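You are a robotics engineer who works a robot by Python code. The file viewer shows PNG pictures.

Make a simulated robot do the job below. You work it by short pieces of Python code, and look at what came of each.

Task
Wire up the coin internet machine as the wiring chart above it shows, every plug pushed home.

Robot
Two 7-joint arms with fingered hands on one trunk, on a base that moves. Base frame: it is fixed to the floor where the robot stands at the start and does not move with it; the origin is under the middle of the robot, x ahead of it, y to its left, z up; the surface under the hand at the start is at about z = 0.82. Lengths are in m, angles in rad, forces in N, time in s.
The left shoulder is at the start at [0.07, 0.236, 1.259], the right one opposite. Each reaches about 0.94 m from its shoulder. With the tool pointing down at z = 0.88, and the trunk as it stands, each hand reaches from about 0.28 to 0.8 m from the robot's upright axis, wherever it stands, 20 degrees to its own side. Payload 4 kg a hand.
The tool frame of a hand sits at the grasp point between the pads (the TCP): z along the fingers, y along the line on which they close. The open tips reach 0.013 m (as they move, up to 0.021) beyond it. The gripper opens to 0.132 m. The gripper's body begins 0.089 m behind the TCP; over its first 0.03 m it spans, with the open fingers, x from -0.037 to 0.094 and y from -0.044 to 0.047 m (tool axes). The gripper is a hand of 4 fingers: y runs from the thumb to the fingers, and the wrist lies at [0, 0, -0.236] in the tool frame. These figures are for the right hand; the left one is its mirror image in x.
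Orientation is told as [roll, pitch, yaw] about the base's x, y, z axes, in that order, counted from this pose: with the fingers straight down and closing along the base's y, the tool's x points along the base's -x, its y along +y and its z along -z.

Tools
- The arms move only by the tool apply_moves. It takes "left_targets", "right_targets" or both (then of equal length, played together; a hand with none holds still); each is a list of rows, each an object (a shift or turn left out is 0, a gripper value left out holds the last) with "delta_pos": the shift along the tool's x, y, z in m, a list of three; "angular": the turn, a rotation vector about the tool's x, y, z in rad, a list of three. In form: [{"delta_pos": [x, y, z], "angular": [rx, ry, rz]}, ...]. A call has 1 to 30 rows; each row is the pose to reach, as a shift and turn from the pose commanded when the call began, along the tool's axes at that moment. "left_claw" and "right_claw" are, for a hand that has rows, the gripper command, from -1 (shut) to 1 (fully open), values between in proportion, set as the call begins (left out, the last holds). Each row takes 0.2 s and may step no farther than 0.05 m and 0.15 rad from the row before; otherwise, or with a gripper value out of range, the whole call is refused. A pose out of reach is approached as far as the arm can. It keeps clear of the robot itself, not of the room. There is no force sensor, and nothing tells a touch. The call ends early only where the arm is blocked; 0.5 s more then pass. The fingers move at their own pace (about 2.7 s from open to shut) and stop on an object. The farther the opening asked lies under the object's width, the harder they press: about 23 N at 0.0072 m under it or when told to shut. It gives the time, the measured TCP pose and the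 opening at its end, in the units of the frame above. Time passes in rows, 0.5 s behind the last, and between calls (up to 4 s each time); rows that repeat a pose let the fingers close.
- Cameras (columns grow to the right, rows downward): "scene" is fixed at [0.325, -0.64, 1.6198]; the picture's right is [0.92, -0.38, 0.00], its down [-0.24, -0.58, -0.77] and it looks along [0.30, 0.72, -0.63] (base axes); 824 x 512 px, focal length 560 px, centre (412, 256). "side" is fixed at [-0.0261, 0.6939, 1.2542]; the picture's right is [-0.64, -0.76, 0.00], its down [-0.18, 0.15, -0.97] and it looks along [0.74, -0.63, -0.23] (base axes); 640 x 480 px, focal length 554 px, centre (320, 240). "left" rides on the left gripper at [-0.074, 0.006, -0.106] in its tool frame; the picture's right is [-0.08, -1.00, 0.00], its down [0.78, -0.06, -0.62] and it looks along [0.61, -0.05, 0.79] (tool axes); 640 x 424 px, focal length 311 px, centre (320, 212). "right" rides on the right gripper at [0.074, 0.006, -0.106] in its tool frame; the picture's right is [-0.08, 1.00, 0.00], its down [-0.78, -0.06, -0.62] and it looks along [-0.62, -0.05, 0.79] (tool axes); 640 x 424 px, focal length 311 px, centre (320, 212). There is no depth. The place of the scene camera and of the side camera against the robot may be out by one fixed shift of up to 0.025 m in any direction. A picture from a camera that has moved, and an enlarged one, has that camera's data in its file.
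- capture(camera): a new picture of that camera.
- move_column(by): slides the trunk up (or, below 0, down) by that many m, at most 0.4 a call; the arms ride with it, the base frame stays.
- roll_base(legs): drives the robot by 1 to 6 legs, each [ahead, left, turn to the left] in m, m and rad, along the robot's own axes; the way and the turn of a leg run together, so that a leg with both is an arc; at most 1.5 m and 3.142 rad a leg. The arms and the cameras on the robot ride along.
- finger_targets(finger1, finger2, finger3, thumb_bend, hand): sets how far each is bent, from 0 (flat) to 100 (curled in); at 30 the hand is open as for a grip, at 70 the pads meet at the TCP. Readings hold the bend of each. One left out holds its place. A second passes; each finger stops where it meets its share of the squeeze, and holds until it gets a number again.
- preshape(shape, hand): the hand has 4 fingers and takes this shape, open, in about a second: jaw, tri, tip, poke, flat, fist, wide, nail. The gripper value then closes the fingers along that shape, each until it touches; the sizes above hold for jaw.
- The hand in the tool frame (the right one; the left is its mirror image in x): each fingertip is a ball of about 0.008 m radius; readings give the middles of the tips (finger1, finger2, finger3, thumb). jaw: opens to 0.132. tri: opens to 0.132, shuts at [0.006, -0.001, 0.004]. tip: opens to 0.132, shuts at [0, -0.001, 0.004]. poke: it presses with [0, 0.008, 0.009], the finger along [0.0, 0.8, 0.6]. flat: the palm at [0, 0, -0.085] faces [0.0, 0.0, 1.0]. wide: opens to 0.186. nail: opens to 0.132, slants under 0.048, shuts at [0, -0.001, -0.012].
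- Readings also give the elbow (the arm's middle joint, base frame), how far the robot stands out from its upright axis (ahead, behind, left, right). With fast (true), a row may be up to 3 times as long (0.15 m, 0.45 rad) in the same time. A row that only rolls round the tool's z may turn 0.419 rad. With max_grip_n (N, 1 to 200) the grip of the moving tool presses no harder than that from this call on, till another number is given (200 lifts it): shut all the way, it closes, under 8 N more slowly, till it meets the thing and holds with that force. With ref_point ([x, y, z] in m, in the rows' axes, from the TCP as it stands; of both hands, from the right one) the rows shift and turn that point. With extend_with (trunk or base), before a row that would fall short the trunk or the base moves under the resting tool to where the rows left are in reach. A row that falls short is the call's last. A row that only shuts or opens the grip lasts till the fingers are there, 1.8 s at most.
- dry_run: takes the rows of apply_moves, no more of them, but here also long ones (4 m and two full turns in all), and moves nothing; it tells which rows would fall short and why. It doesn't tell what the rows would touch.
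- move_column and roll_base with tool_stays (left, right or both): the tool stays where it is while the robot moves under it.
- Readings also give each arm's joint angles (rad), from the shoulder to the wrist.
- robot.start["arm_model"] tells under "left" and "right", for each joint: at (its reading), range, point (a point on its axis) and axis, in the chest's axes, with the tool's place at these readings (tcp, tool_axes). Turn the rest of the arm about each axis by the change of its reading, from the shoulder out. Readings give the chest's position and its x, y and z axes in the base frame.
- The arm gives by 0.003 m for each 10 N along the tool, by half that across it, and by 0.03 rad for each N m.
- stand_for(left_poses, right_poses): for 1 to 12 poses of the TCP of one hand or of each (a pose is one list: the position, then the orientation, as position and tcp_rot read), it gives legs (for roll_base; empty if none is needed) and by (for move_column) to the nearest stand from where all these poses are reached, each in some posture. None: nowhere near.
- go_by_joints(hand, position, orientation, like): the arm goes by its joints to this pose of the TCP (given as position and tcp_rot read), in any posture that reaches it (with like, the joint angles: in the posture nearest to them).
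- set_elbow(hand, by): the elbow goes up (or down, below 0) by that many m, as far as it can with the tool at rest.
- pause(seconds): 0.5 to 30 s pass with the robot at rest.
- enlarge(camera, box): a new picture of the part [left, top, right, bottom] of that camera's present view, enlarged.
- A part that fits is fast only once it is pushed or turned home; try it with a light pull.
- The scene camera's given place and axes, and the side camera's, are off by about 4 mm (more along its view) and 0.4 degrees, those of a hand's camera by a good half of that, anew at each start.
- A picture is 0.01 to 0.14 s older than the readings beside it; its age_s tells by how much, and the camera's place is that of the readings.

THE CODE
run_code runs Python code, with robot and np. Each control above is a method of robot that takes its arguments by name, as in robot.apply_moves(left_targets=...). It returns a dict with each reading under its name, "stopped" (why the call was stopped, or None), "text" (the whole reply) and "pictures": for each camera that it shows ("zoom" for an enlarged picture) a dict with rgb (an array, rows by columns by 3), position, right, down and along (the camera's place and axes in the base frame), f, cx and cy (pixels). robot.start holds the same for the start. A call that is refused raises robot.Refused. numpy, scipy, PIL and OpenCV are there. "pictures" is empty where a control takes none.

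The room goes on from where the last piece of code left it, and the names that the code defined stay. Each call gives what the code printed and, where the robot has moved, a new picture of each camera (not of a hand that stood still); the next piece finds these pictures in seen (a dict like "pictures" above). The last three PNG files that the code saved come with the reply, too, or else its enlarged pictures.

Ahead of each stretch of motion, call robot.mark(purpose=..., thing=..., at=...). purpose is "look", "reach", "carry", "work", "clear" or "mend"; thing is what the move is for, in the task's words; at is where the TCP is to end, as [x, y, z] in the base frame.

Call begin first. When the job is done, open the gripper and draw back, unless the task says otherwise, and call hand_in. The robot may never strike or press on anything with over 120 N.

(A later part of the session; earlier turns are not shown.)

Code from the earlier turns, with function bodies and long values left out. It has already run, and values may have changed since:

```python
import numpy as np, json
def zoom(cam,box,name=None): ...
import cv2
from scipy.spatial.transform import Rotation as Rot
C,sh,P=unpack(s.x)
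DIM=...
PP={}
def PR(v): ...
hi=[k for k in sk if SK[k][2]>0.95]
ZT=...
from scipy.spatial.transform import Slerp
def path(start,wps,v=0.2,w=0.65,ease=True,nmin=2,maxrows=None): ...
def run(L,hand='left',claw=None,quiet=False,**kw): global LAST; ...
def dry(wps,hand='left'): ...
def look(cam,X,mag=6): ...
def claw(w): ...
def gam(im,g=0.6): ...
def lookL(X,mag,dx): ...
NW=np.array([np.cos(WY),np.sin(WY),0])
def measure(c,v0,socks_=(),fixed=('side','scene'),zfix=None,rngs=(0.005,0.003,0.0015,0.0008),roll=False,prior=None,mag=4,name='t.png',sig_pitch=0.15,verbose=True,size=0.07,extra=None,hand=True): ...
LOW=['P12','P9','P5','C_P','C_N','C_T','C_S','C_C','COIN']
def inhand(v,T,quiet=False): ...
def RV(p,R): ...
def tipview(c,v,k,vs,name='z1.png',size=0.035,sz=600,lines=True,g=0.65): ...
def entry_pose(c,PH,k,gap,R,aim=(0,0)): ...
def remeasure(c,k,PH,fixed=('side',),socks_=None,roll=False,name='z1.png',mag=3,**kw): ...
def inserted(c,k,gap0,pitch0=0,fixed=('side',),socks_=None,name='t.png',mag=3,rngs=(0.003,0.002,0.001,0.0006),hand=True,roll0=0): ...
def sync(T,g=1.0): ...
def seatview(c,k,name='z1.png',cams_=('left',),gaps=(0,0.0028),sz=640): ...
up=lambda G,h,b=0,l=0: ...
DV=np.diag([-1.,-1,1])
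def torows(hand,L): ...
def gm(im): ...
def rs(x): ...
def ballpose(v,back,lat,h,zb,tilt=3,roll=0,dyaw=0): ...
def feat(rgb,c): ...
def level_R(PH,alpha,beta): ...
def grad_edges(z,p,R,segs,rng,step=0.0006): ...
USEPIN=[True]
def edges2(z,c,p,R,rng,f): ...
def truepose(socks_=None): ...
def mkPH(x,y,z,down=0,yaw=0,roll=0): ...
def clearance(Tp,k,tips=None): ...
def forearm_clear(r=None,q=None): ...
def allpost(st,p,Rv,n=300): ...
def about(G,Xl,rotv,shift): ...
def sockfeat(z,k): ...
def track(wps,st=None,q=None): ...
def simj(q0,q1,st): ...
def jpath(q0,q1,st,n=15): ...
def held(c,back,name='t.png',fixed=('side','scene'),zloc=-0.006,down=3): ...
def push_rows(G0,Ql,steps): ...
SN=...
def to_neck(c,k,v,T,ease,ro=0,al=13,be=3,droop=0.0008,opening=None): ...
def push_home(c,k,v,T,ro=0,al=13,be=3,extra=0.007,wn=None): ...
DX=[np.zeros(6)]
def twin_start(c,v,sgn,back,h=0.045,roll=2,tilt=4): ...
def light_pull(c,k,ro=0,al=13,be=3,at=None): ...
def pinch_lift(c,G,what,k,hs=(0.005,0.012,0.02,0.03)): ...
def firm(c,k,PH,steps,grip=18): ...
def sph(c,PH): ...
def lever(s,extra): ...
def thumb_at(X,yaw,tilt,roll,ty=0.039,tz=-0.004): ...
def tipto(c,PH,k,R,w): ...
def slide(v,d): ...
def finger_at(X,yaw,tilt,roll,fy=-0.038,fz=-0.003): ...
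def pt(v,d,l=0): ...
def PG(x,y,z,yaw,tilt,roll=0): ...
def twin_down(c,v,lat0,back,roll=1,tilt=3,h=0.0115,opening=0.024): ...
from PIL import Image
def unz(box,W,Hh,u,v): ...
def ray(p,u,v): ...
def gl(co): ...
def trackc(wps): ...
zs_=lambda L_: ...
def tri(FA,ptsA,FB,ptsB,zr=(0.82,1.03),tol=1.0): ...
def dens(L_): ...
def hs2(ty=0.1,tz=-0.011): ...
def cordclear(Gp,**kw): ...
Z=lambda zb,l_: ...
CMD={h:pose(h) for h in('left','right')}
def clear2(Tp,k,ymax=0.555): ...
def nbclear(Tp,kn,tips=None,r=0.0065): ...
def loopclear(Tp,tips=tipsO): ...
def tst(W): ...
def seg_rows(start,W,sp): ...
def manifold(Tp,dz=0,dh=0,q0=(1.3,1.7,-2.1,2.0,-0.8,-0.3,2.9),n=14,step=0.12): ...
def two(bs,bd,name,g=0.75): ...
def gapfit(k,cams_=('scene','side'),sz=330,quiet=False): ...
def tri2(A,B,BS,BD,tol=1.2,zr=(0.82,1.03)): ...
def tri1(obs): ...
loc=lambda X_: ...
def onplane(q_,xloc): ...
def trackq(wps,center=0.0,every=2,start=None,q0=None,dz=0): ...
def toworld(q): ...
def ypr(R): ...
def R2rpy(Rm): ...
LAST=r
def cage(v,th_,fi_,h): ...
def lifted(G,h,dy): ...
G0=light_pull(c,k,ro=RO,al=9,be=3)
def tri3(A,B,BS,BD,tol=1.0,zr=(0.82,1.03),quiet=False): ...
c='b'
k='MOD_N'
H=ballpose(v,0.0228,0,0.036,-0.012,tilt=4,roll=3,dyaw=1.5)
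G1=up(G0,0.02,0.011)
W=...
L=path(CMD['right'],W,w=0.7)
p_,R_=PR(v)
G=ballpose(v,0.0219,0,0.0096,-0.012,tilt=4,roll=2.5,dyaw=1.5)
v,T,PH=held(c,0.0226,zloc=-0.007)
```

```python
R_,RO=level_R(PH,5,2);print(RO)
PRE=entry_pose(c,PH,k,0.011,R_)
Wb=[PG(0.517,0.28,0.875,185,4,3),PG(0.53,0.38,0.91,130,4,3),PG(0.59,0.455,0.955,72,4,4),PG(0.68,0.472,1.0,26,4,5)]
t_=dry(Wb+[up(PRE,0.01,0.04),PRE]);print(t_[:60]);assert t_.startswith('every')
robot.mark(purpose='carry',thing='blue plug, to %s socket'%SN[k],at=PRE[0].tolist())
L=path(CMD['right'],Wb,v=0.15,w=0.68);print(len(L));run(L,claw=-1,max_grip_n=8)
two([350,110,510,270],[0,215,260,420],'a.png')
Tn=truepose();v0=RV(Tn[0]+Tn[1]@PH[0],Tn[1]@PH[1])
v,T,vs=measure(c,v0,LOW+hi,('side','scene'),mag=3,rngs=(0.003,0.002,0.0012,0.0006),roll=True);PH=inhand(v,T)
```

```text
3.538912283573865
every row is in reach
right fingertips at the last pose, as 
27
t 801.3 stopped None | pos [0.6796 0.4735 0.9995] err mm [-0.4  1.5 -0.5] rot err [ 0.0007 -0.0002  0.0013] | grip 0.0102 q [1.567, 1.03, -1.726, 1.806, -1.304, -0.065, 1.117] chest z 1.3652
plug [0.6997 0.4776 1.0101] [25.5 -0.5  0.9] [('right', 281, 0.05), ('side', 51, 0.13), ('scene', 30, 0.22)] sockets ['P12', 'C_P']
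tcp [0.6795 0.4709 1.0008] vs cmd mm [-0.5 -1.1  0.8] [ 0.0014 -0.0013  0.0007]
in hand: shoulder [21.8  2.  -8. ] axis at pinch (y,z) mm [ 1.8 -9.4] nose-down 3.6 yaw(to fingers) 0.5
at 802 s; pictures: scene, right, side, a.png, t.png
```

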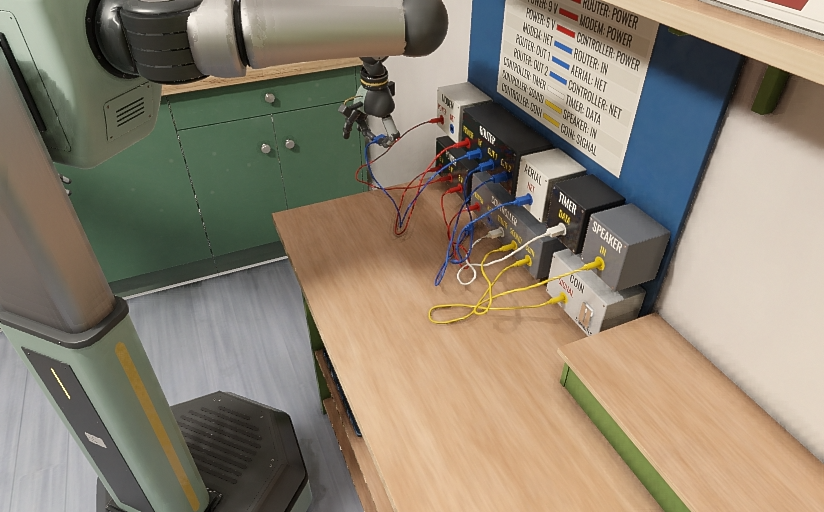

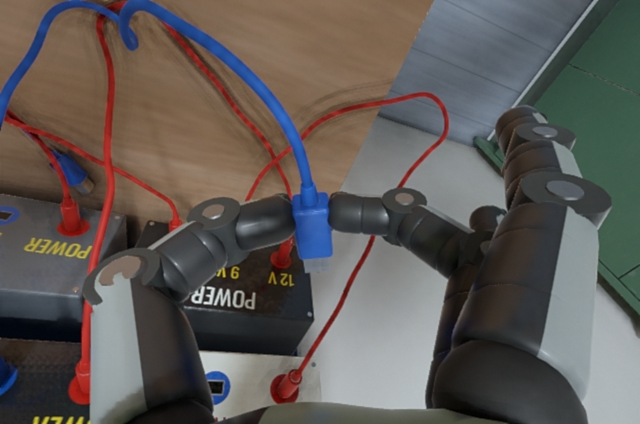

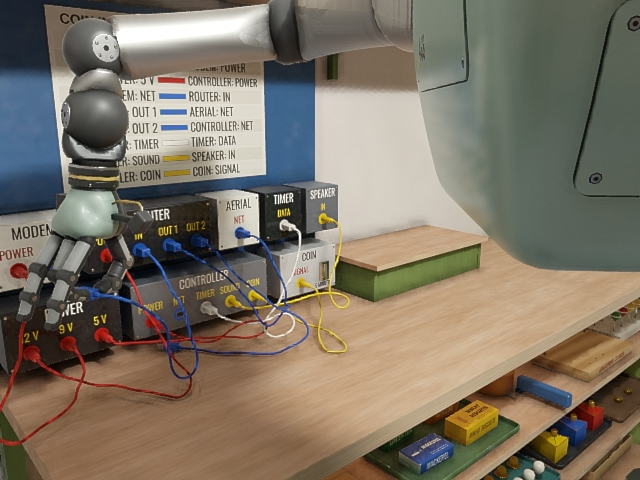

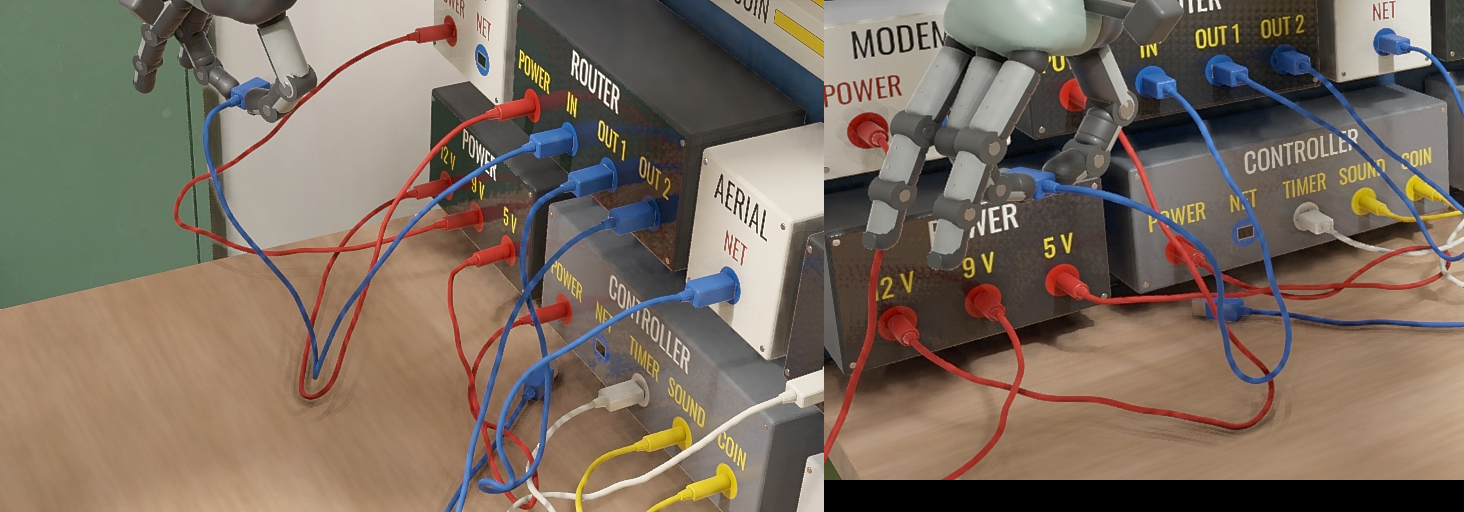

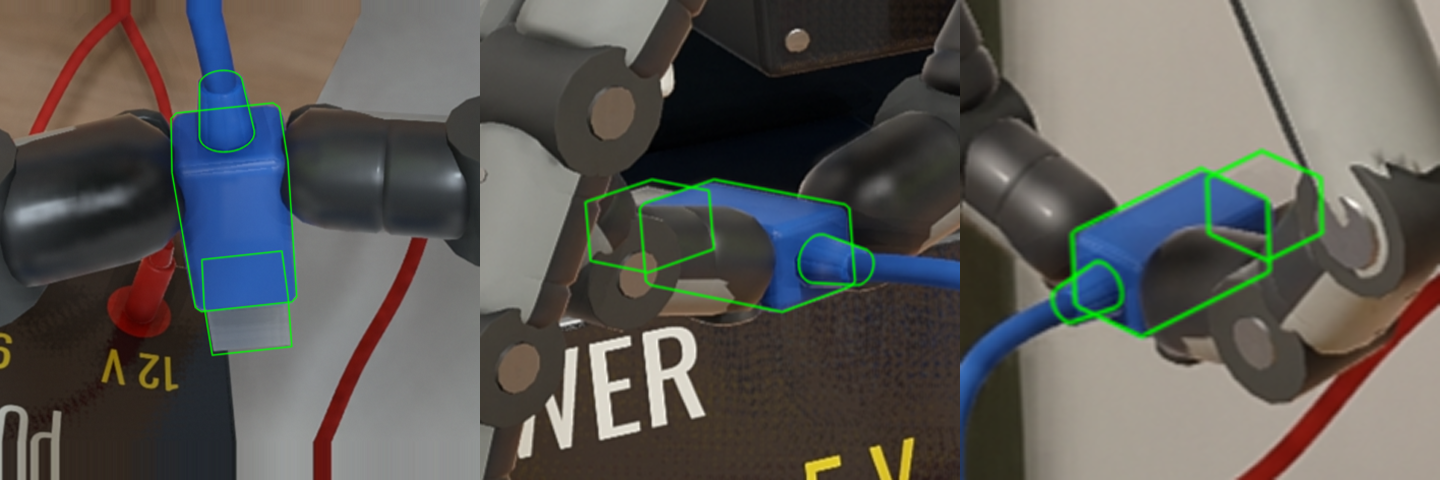

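```python
R_,RO=level_R(PH,4,2);print(RO)
PRE=entry_pose(c,PH,k,0.011,R_)
W=[PG(0.75,0.466,1.012,10,4,5),up(PRE,0.008,0.03),PRE]
t_=dry(W);print(t_[:60],nbclear(PRE,'MOD_P'),nbclear(up(PRE,0,-0.02),'MOD_P'),clear2(PRE,k));assert t_.startswith('every')
run(path(CMD['right'],W,v=0.12));print(forearm_clear()[1])
v,T,PH=remeasure(c,k,PH,fixed=('side','scene'),roll=True)
```

```text
4.096670232657806
every row is in reach
right fingertips at the last pose, as  (2.6, 5) (2.6, 5) (15.8, 5)
t 803.9 stopped None | pos [0.8225 0.4615 0.9978] err mm [-0.4  0.7  0. ] rot err [0.0011 0.0037 0.0057] | grip 0.0102 q [1.623, 0.899, -1.854, 1.241, -1.253, 0.082, 1.101] chest z 1.3655
0.1060274851253518
plug [0.8444 0.4598 1.0066] [ 3.5 -0.2  2.1] [('right', 249, 0.05), ('side', 36, 0.13), ('scene', 29, 0.27)] sockets ['P12', 'P9', 'P5', 'C_P', 'C_N', 'MOD_P', 'MOD_N']
tcp [0.8227 0.4611 0.9977] vs cmd mm [-0.3  0.3 -0.1] [0.0019 0.0018 0.0043]
in hand: shoulder [22.2  1.9 -7.6] axis at pinch (y,z) mm [ 1.9 -9. ] nose-down 3.7 yaw(to fingers) 0.0
tip gap 10.8  tip off (left,up) 0.39 -0.68 | axis hits wall at (left,up) 0.81 -0.64 | shoulder gap 24.3 | nose-up 0.2 left 2.2 roll 2.1
at 804 s; pictures: scene, right, side, z1.png
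```

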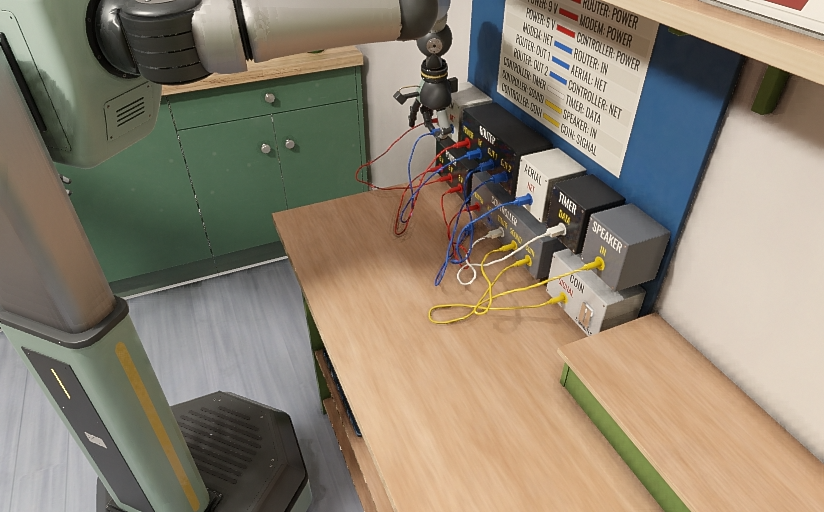

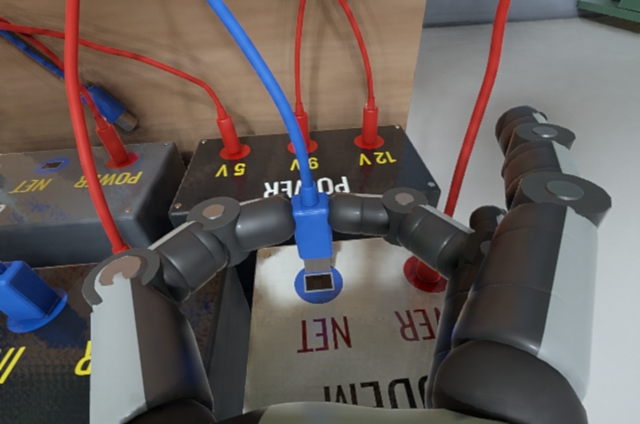

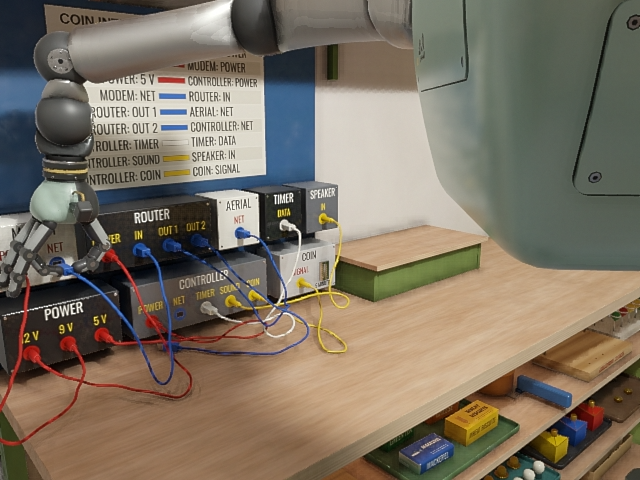

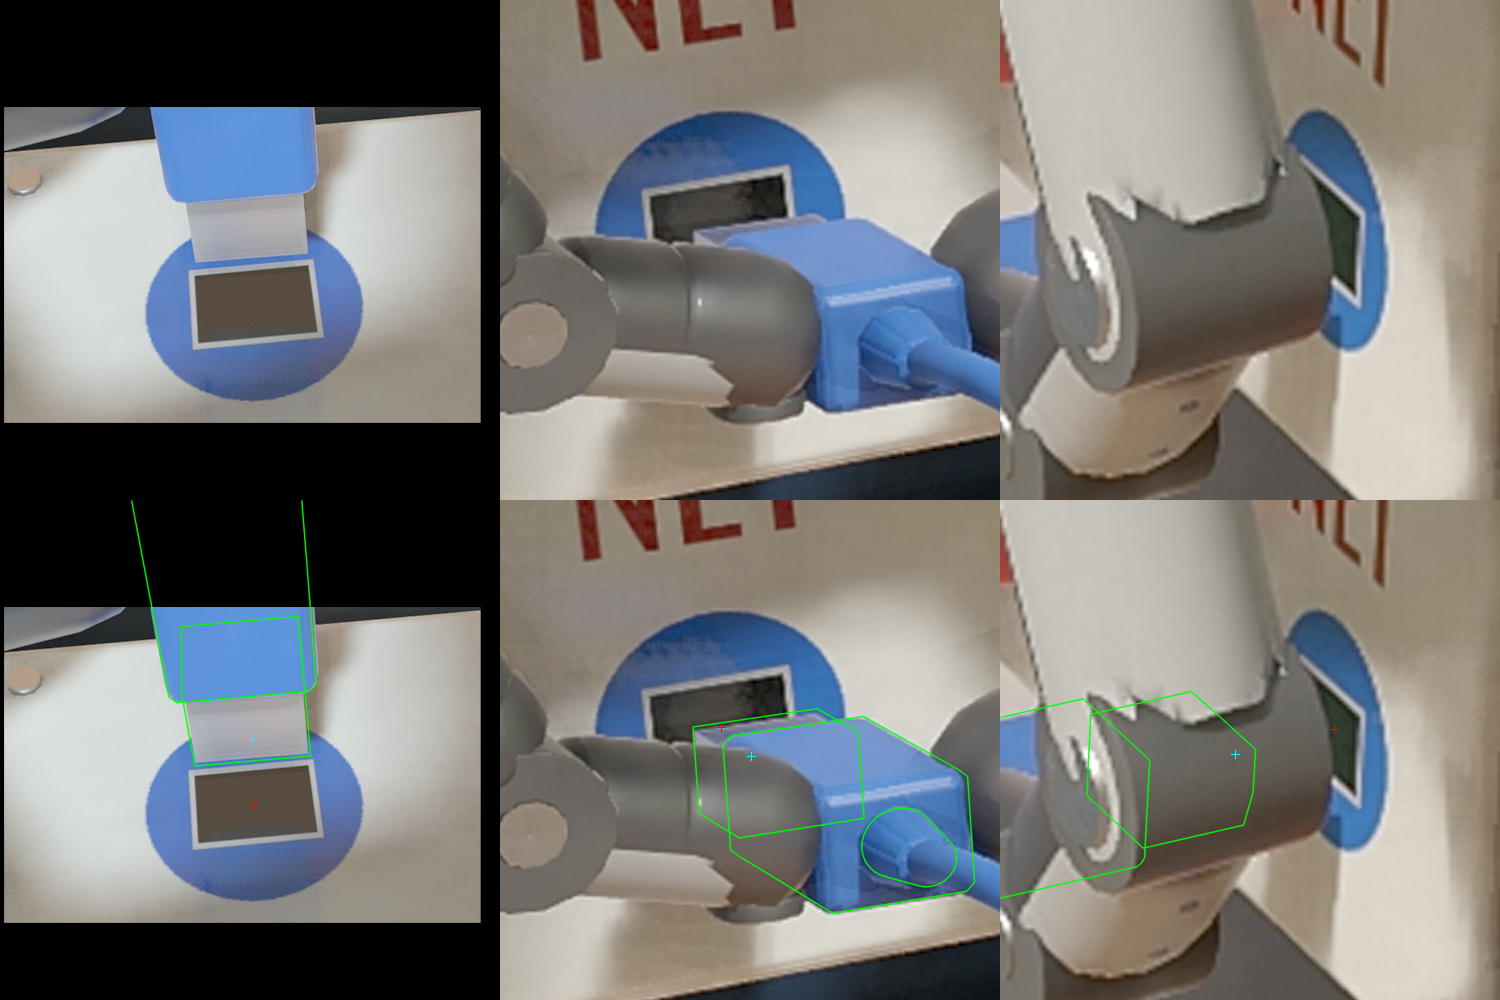

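```python
R_,RO=level_R(PH,4.5,1.2);print(RO);sync(T,0.7)
L=[tipto(c,PH,k,R_,[-g,0,0.0004]) for g in (0.008,0.005,0.0028,0.0016)]
L[0]=(L[0][0],Slerp([0,1],Rot.from_matrix([CMD['right'][1],R_]))(0.5).as_matrix())
run(L)
v,T,PHn=remeasure(c,k,PH,fixed=('side',),roll=True);print(LAST['right_fingertips'])
```

```text
2.1474862300367796
t 805.0 stopped None | pos [0.8301 0.4624 0.9971] err mm [-1.9  1.2 -1.2] rot err [0.0063 0.0027 0.0021] | grip 0.0102 q [1.628, 0.86, -1.866, 1.185, -1.276, 0.079, 1.1] chest z 1.3655
plug [0.8525 0.4602 1.0089] [ 2.6 -1.7  0.6] [('right', 266, 0.04), ('side', 33, 0.13)] sockets ['P12', 'P5', 'C_P', 'C_N', 'MOD_N']
tcp [0.8312 0.4615 0.9993] vs cmd mm [-0.8  0.3  1. ] [0.0045 0.0005 0.0017]
in hand: shoulder [22.   1.8 -8. ] axis at pinch (y,z) mm [ 1.8 -9. ] nose-down 2.8 yaw(to fingers) -0.0
tip gap 2.7  tip off (left,up) 0.37 2.04 | axis hits wall at (left,up) 0.43 2.12 | shoulder gap 16.2 | nose-up 1.7 left 1.3 roll 0.6
[[0.024, 0.078, 0.0041], [0.0007, 0.0107, -0.0114], [-0.0231, 0.078, 0.0042], [0.0004, -0.0171, -0.013]]
at 805 s; pictures: scene, right, side, z1.png
```

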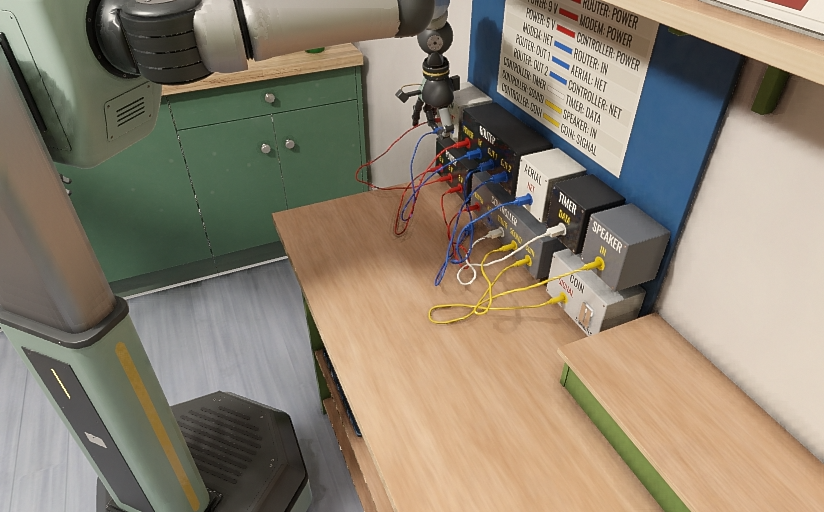

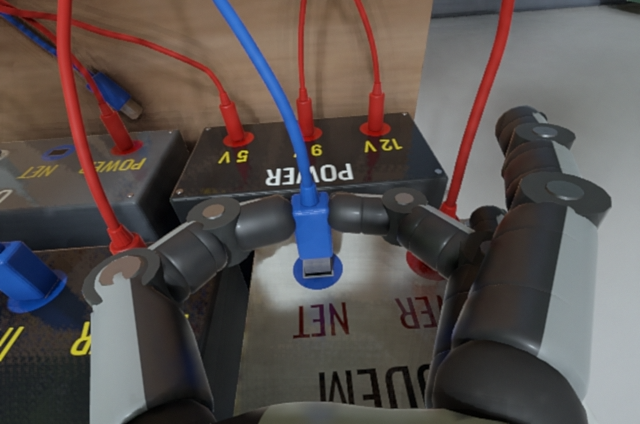

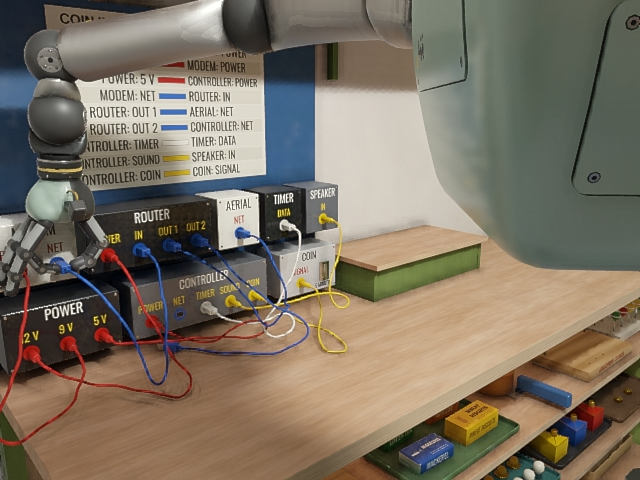

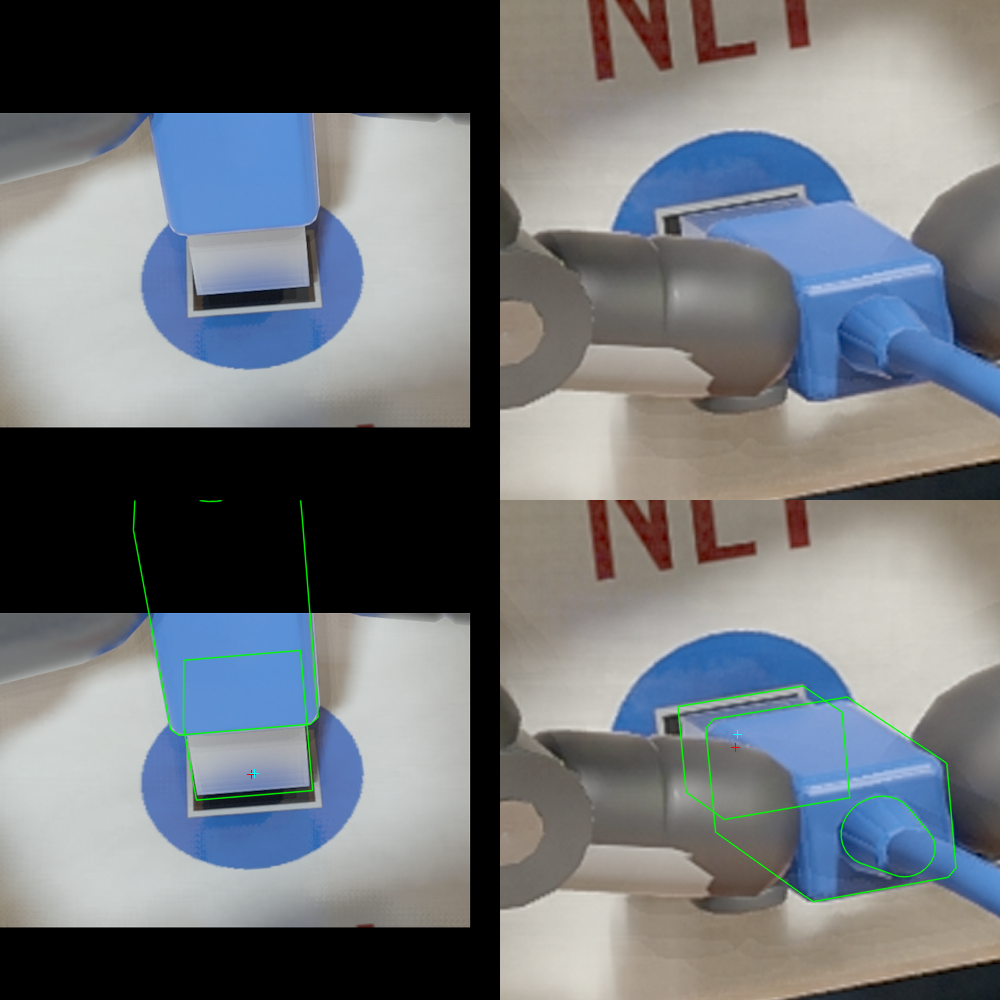

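```python
Gc=CMD['right']
L=[up(Gc,-0.0008,-0.0008,-0.0003),up(Gc,-0.0011,-0.0022,-0.00035),up(Gc,-0.0011,-0.0038,-0.00035),up(Gc,-0.0011,-0.0052,-0.00035),up(Gc,-0.0011,-0.0062,-0.00035)]
robot.mark(purpose='work',thing='feed the blue plug into %s socket'%SN[k],at=L[-1][0].tolist())
run(L)
USEPIN[0]=False
v,T,vs=inserted(c,k,0.010,pitch0=1.5,fixed=('side',));PH2=inhand(v,T);print(LAST['right_fingertips'],LAST['right_bend'])
T2=truepose();tipview(c,v,k,[lookL(P[k]-NW*0.006,6,DX[0]),look('side',P[k]-NW*0.008,6)],'z1.png',size=0.04,sz=450)
```

```text
t 806.3 stopped None | pos [0.8363 0.4628 0.9981] err mm [-1.9  1.8  0.9] rot err [0.0063 0.0027 0.0021] | grip 0.0102 q [1.623, 0.85, -1.869, 1.154, -1.272, 0.087, 1.08] chest z 1.3655
plug [0.8576 0.4601 1.0073] [ 2.8 -1.9 -0.1] [('right', 170, 0.15), ('side', 30, 0.13)] sockets ['P12', 'P5', 'C_P', 'C_N']
tcp [0.8363 0.4613 0.9977] vs cmd mm [-1.9  0.3  0.5] [0.0041 0.     0.0017]
tip gap -2.4  tip off (left,up) 0.16 0.45 | axis hits wall at (left,up) 0.10 0.37 | shoulder gap 11.1 | nose-up 1.9 left 1.5 roll -0.1
in hand: shoulder [22.   1.8 -8. ] axis at pinch (y,z) mm [ 1.9 -9. ] nose-down 2.7 yaw(to fingers) -0.3
[[0.024, 0.078, 0.0041], [0.0007, 0.0107, -0.0114], [-0.0231, 0.078, 0.0042], [0.0004, -0.0171, -0.013]] [26.0, 73.0, 26.0, 55.0]
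at 806 s; pictures: scene, right, side, t.png, z1.png
```

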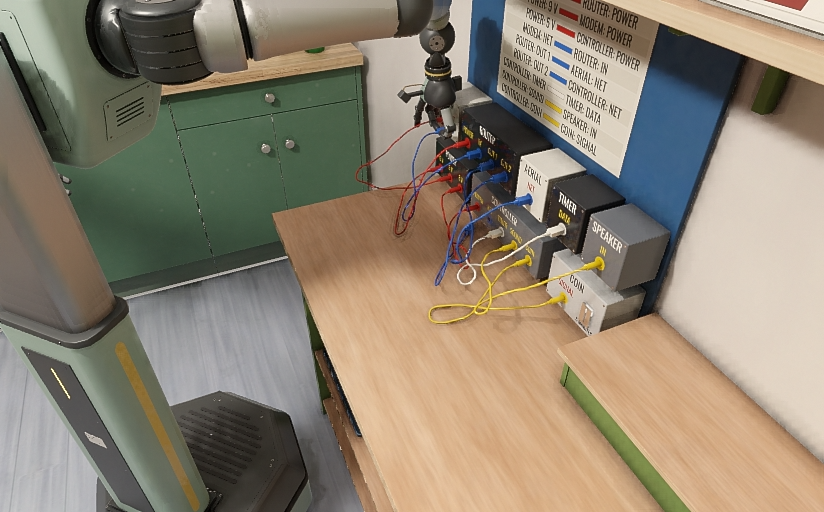

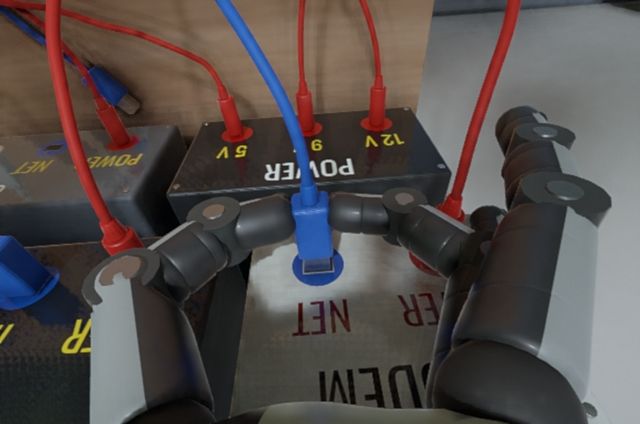

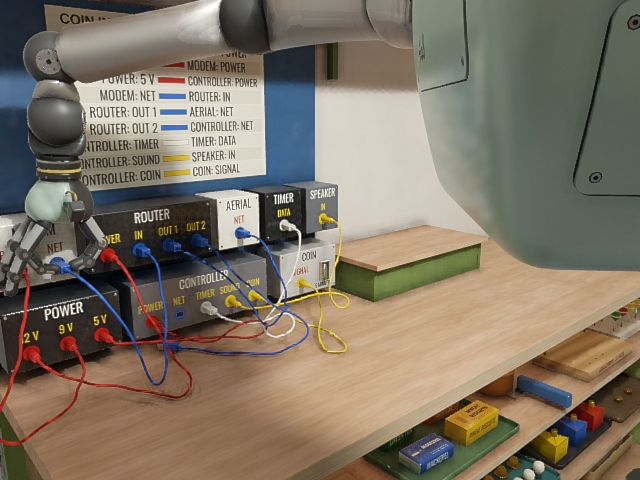

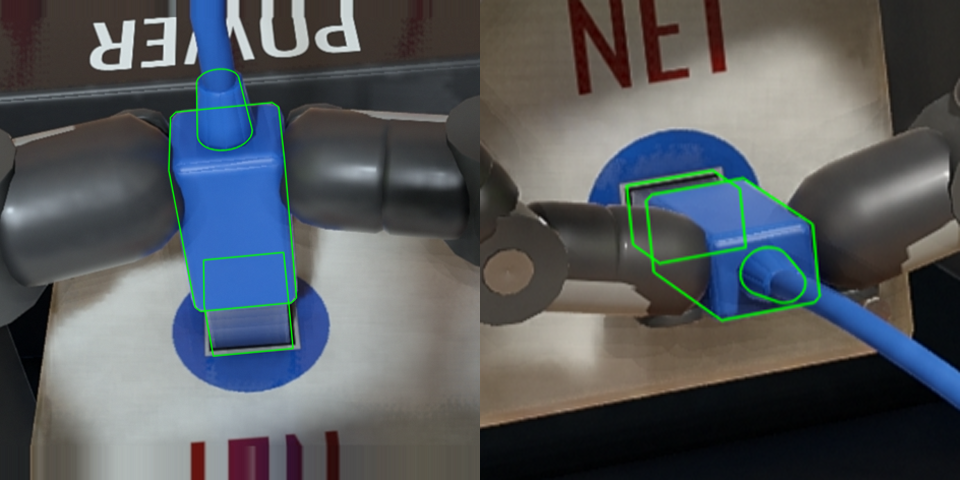

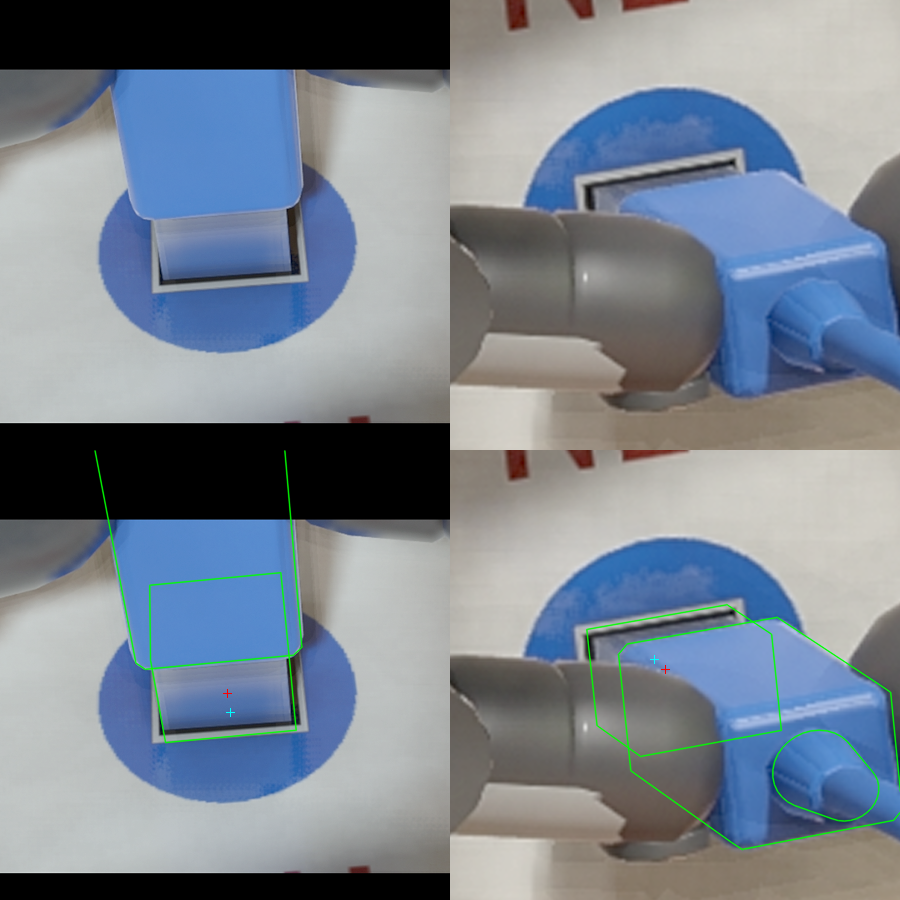

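```python
PH=PH2
firm(c,k,PH,[(0.001,0,0,0,0,0),(0.0025,0.0002,0,0.8,0,0.8),(0.0044,0.0003,0.0002,1.8,0,1.8),(0.0062,0.0004,0.0003,2.8,0,2.8),(0.0078,0.0004,0.0004,3.5,0,3.5),(0.0088,0.0004,0.0005,4,0,4)],grip=18)
v,T,vs=inserted(c,k,0.006,pitch0=2,fixed=('side',));PH2=inhand(v,T);print(LAST['right_fingertips'],LAST['right_bend'],clear2(T,k))
```

```text
clear [-1.2, -1.6, -2.0, -2.3, -2.9, -3.2]
t 807.9 stopped None | pos [0.8438 0.4617 0.9964] err mm [-3.6  0.  -1.4] rot err [-0.0008  0.0042 -0.0084] | grip 0.0084 q [1.628, 0.873, -1.876, 1.206, -1.232, 0.021, 1.047] chest z 1.3651
plug [0.8627 0.4601 1.0078] [ 4.4 -2.  -0.8] [('right', 141, 0.08), ('side', 33, 0.16)] sockets ['P12', 'P5', 'C_P', 'C_N']
tcp [0.8431 0.4604 0.9982] vs cmd mm [-4.4 -1.3  0.5] [-0.0002  0.0019 -0.0104]
tip gap -7.5  tip off (left,up) 0.49 0.97 | axis hits wall at (left,up) 0.08 0.71 | shoulder gap 6.0 | nose-up 2.0 left 3.1 roll -0.8
in hand: shoulder [20.7  2.  -6.7] axis at pinch (y,z) mm [ 1.4 -9. ] nose-down 6.3 yaw(to fingers) 1.6
[[0.024, 0.078, 0.0041], [0.0007, 0.0107, -0.0114], [-0.0231, 0.0771, 0.0028], [-0.0002, -0.016, -0.0127]] [26.0, 73.0, 27.0, 56.0] (0.6, 5)
at 808 s; pictures: scene, right, side, t.png
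```

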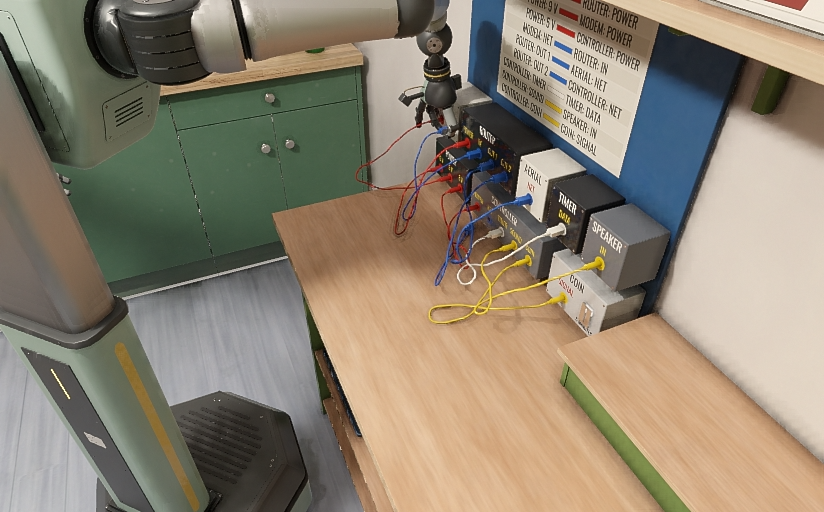

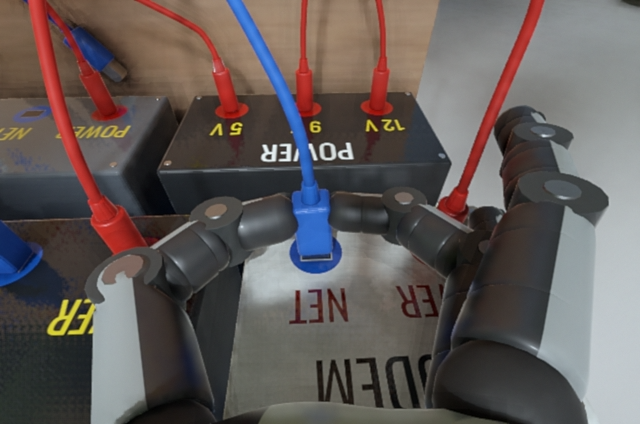

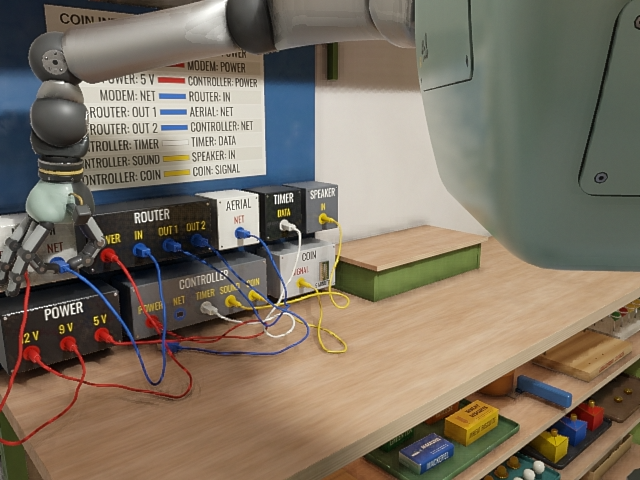

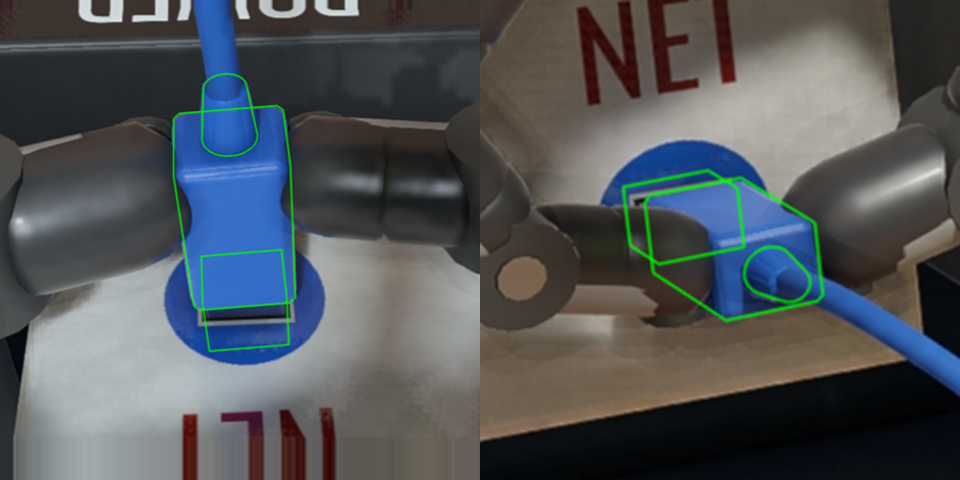

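```python
RO=3
v,T=to_neck(c,k,v,T,0.003,ro=RO,al=9,opening=0.0225)
```

```text
t 811.3 stopped None | pos [0.829  0.4607 0.9942] err mm [ 0.3  0.9 -0.1] rot err [ 0.0032 -0.0039 -0.003 ] | grip 0.023 q [1.618, 0.923, -1.852, 1.319, -1.22, -0.035, 1.141] chest z 1.3656
plug [0.8638 0.4601 1.0074] [ 3.5 -1.4 -0.5] [('right', 119, 0.04), ('side', 37, 0.08), ('scene', 14, 0.07)] sockets ['P12', 'P9', 'P5', 'C_P', 'C_N', 'MOD_P', 'MOD_N']
tcp [0.8292 0.4599 0.9941] vs cmd mm [ 0.5  0.1 -0.2] [-0.0001 -0.004  -0.0011]
tip gap -8.5  tip off (left,up) 0.22 0.43 | axis hits wall at (left,up) -0.11 0.21 | shoulder gap 4.9 | nose-up 1.4 left 2.2 roll -0.5
in hand: shoulder [36.2  1.6 -7.7] axis at pinch (y,z) mm [  1.2 -12.6] nose-down 7.7 yaw(to fingers) 0.6
ball line [-41.3  -2.   -1.8] neck [-40.1  -1.7  -0.8]
at 811 s; pictures: scene, right, side, t.png
```

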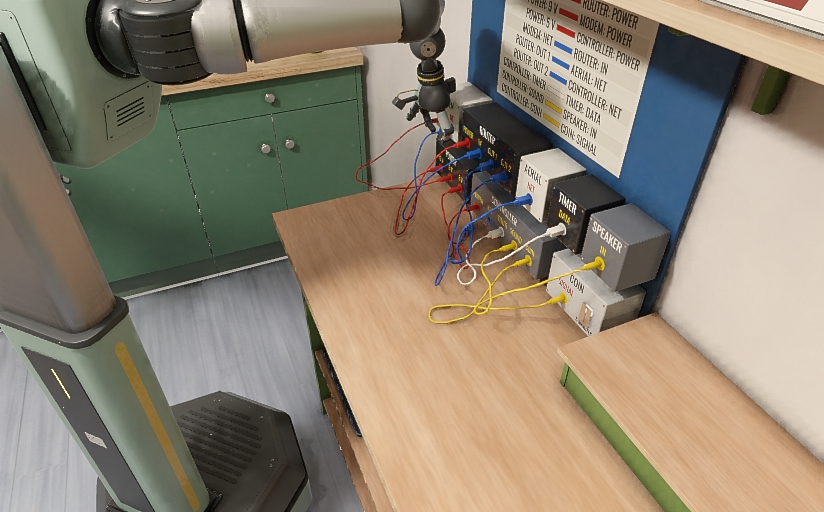

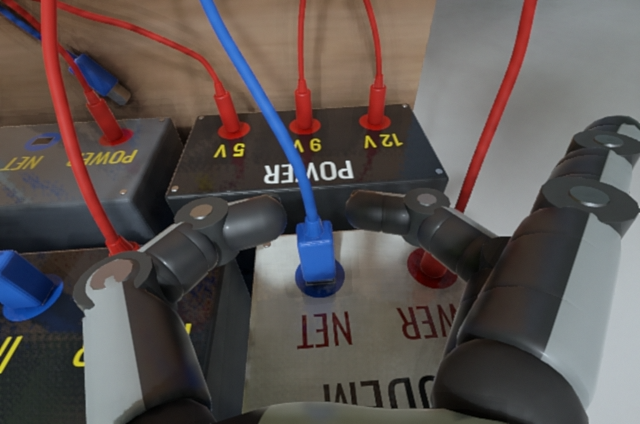

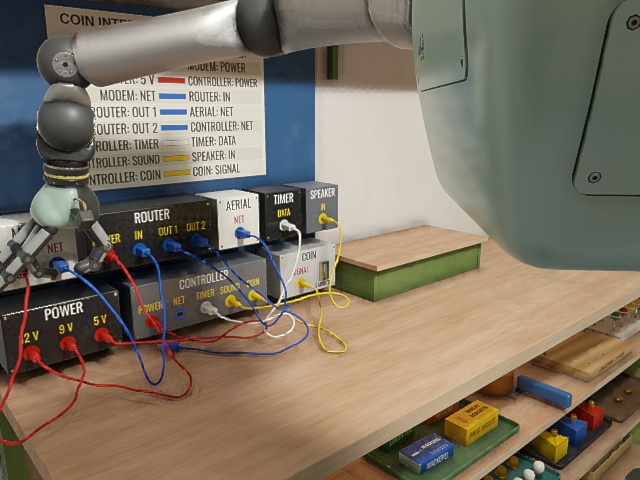

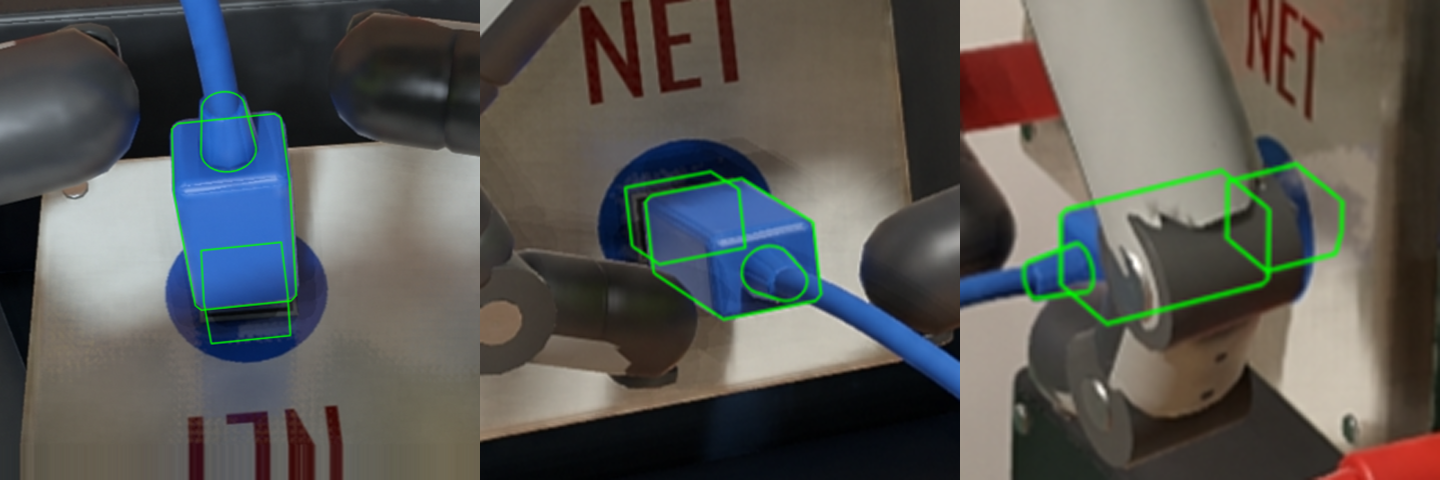

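```python
T=push_home(c,k,v,T,ro=RO,al=9,extra=0.0078)
```

```text
t 813.7 stopped None | pos [0.8354 0.4631 0.9946] err mm [-7.6  0.9 -0.7] rot err [-0.0001  0.0019 -0.0025] | grip 0.001 q [1.613, 0.895, -1.854, 1.257, -1.222, -0.012, 1.11] chest z 1.3648
right MOD_N (array([0., 0., 0.]), 52, 0.09)
ball line [-35.1  -0.1  -0.9] [[0.0229, 0.0794, 0.003], [0.0006, 0.0058, -0.0129], [-0.0229, 0.0803, 0.0032], [0.0, -0.0125, -0.0129]]
at 814 s; pictures: scene, right, side, a.png
```

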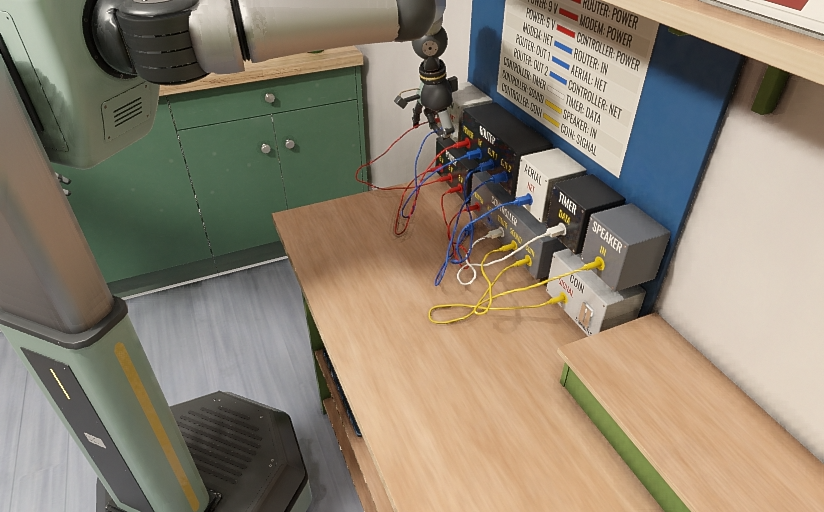

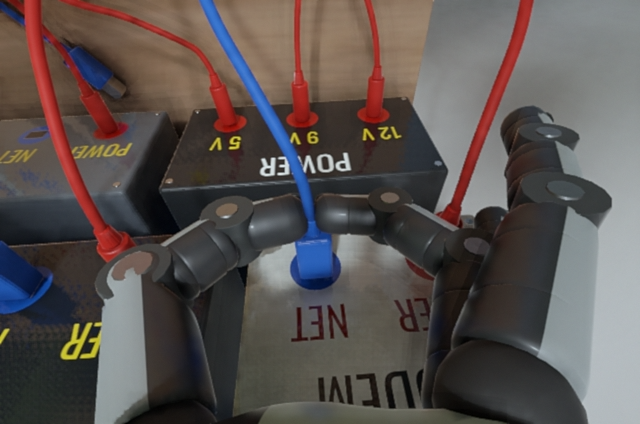

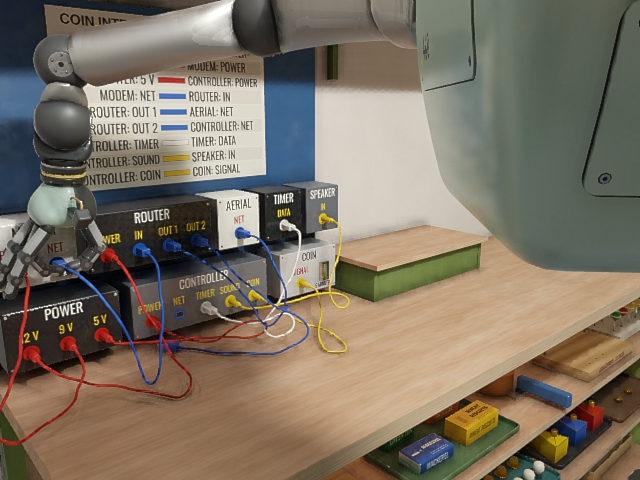

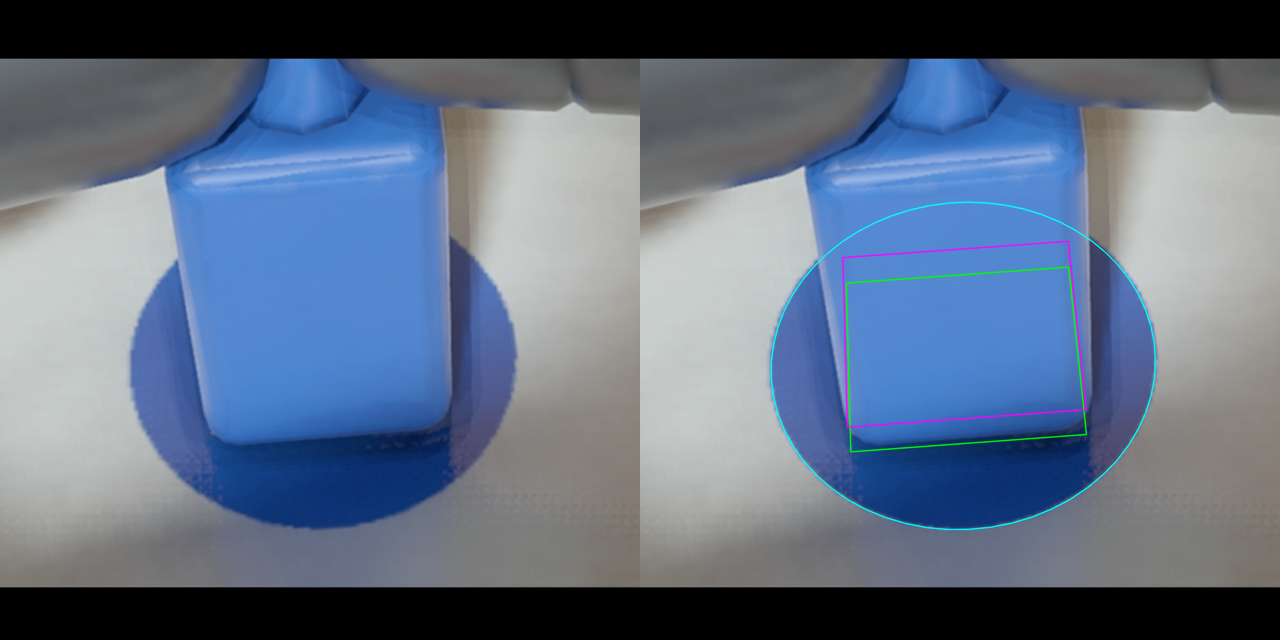

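```python
G0=light_pull(c,k,ro=RO,al=9,be=3,at=-0.0366)
im1=seatview(c,k,None,cams_=('right',),sz=480)
z=zoom('right',[0,225,110,330]);im2=cv2.resize(gam(z['rgb'],0.55),(724,480))
Image.fromarray(np.hstack([im1,im2])).save('a.png')
BS=[415,135,515,300];BD=[90,235,330,400]
zs=zoom('scene',BS);zd=zoom('side',BD)
Image.fromarray(gam(zs['rgb'],0.75)).resize((1648,1024),Image.BICUBIC).save('b.png');Image.fromarray(gam(zd['rgb'],0.75)).resize((1280,960),Image.BICUBIC).save('c.png')
```

```text
right MOD_N (array([-0., -0., -0.]), 51, 0.09)
at 816 s; pictures: scene, side, a.png, b.png, c.png
```

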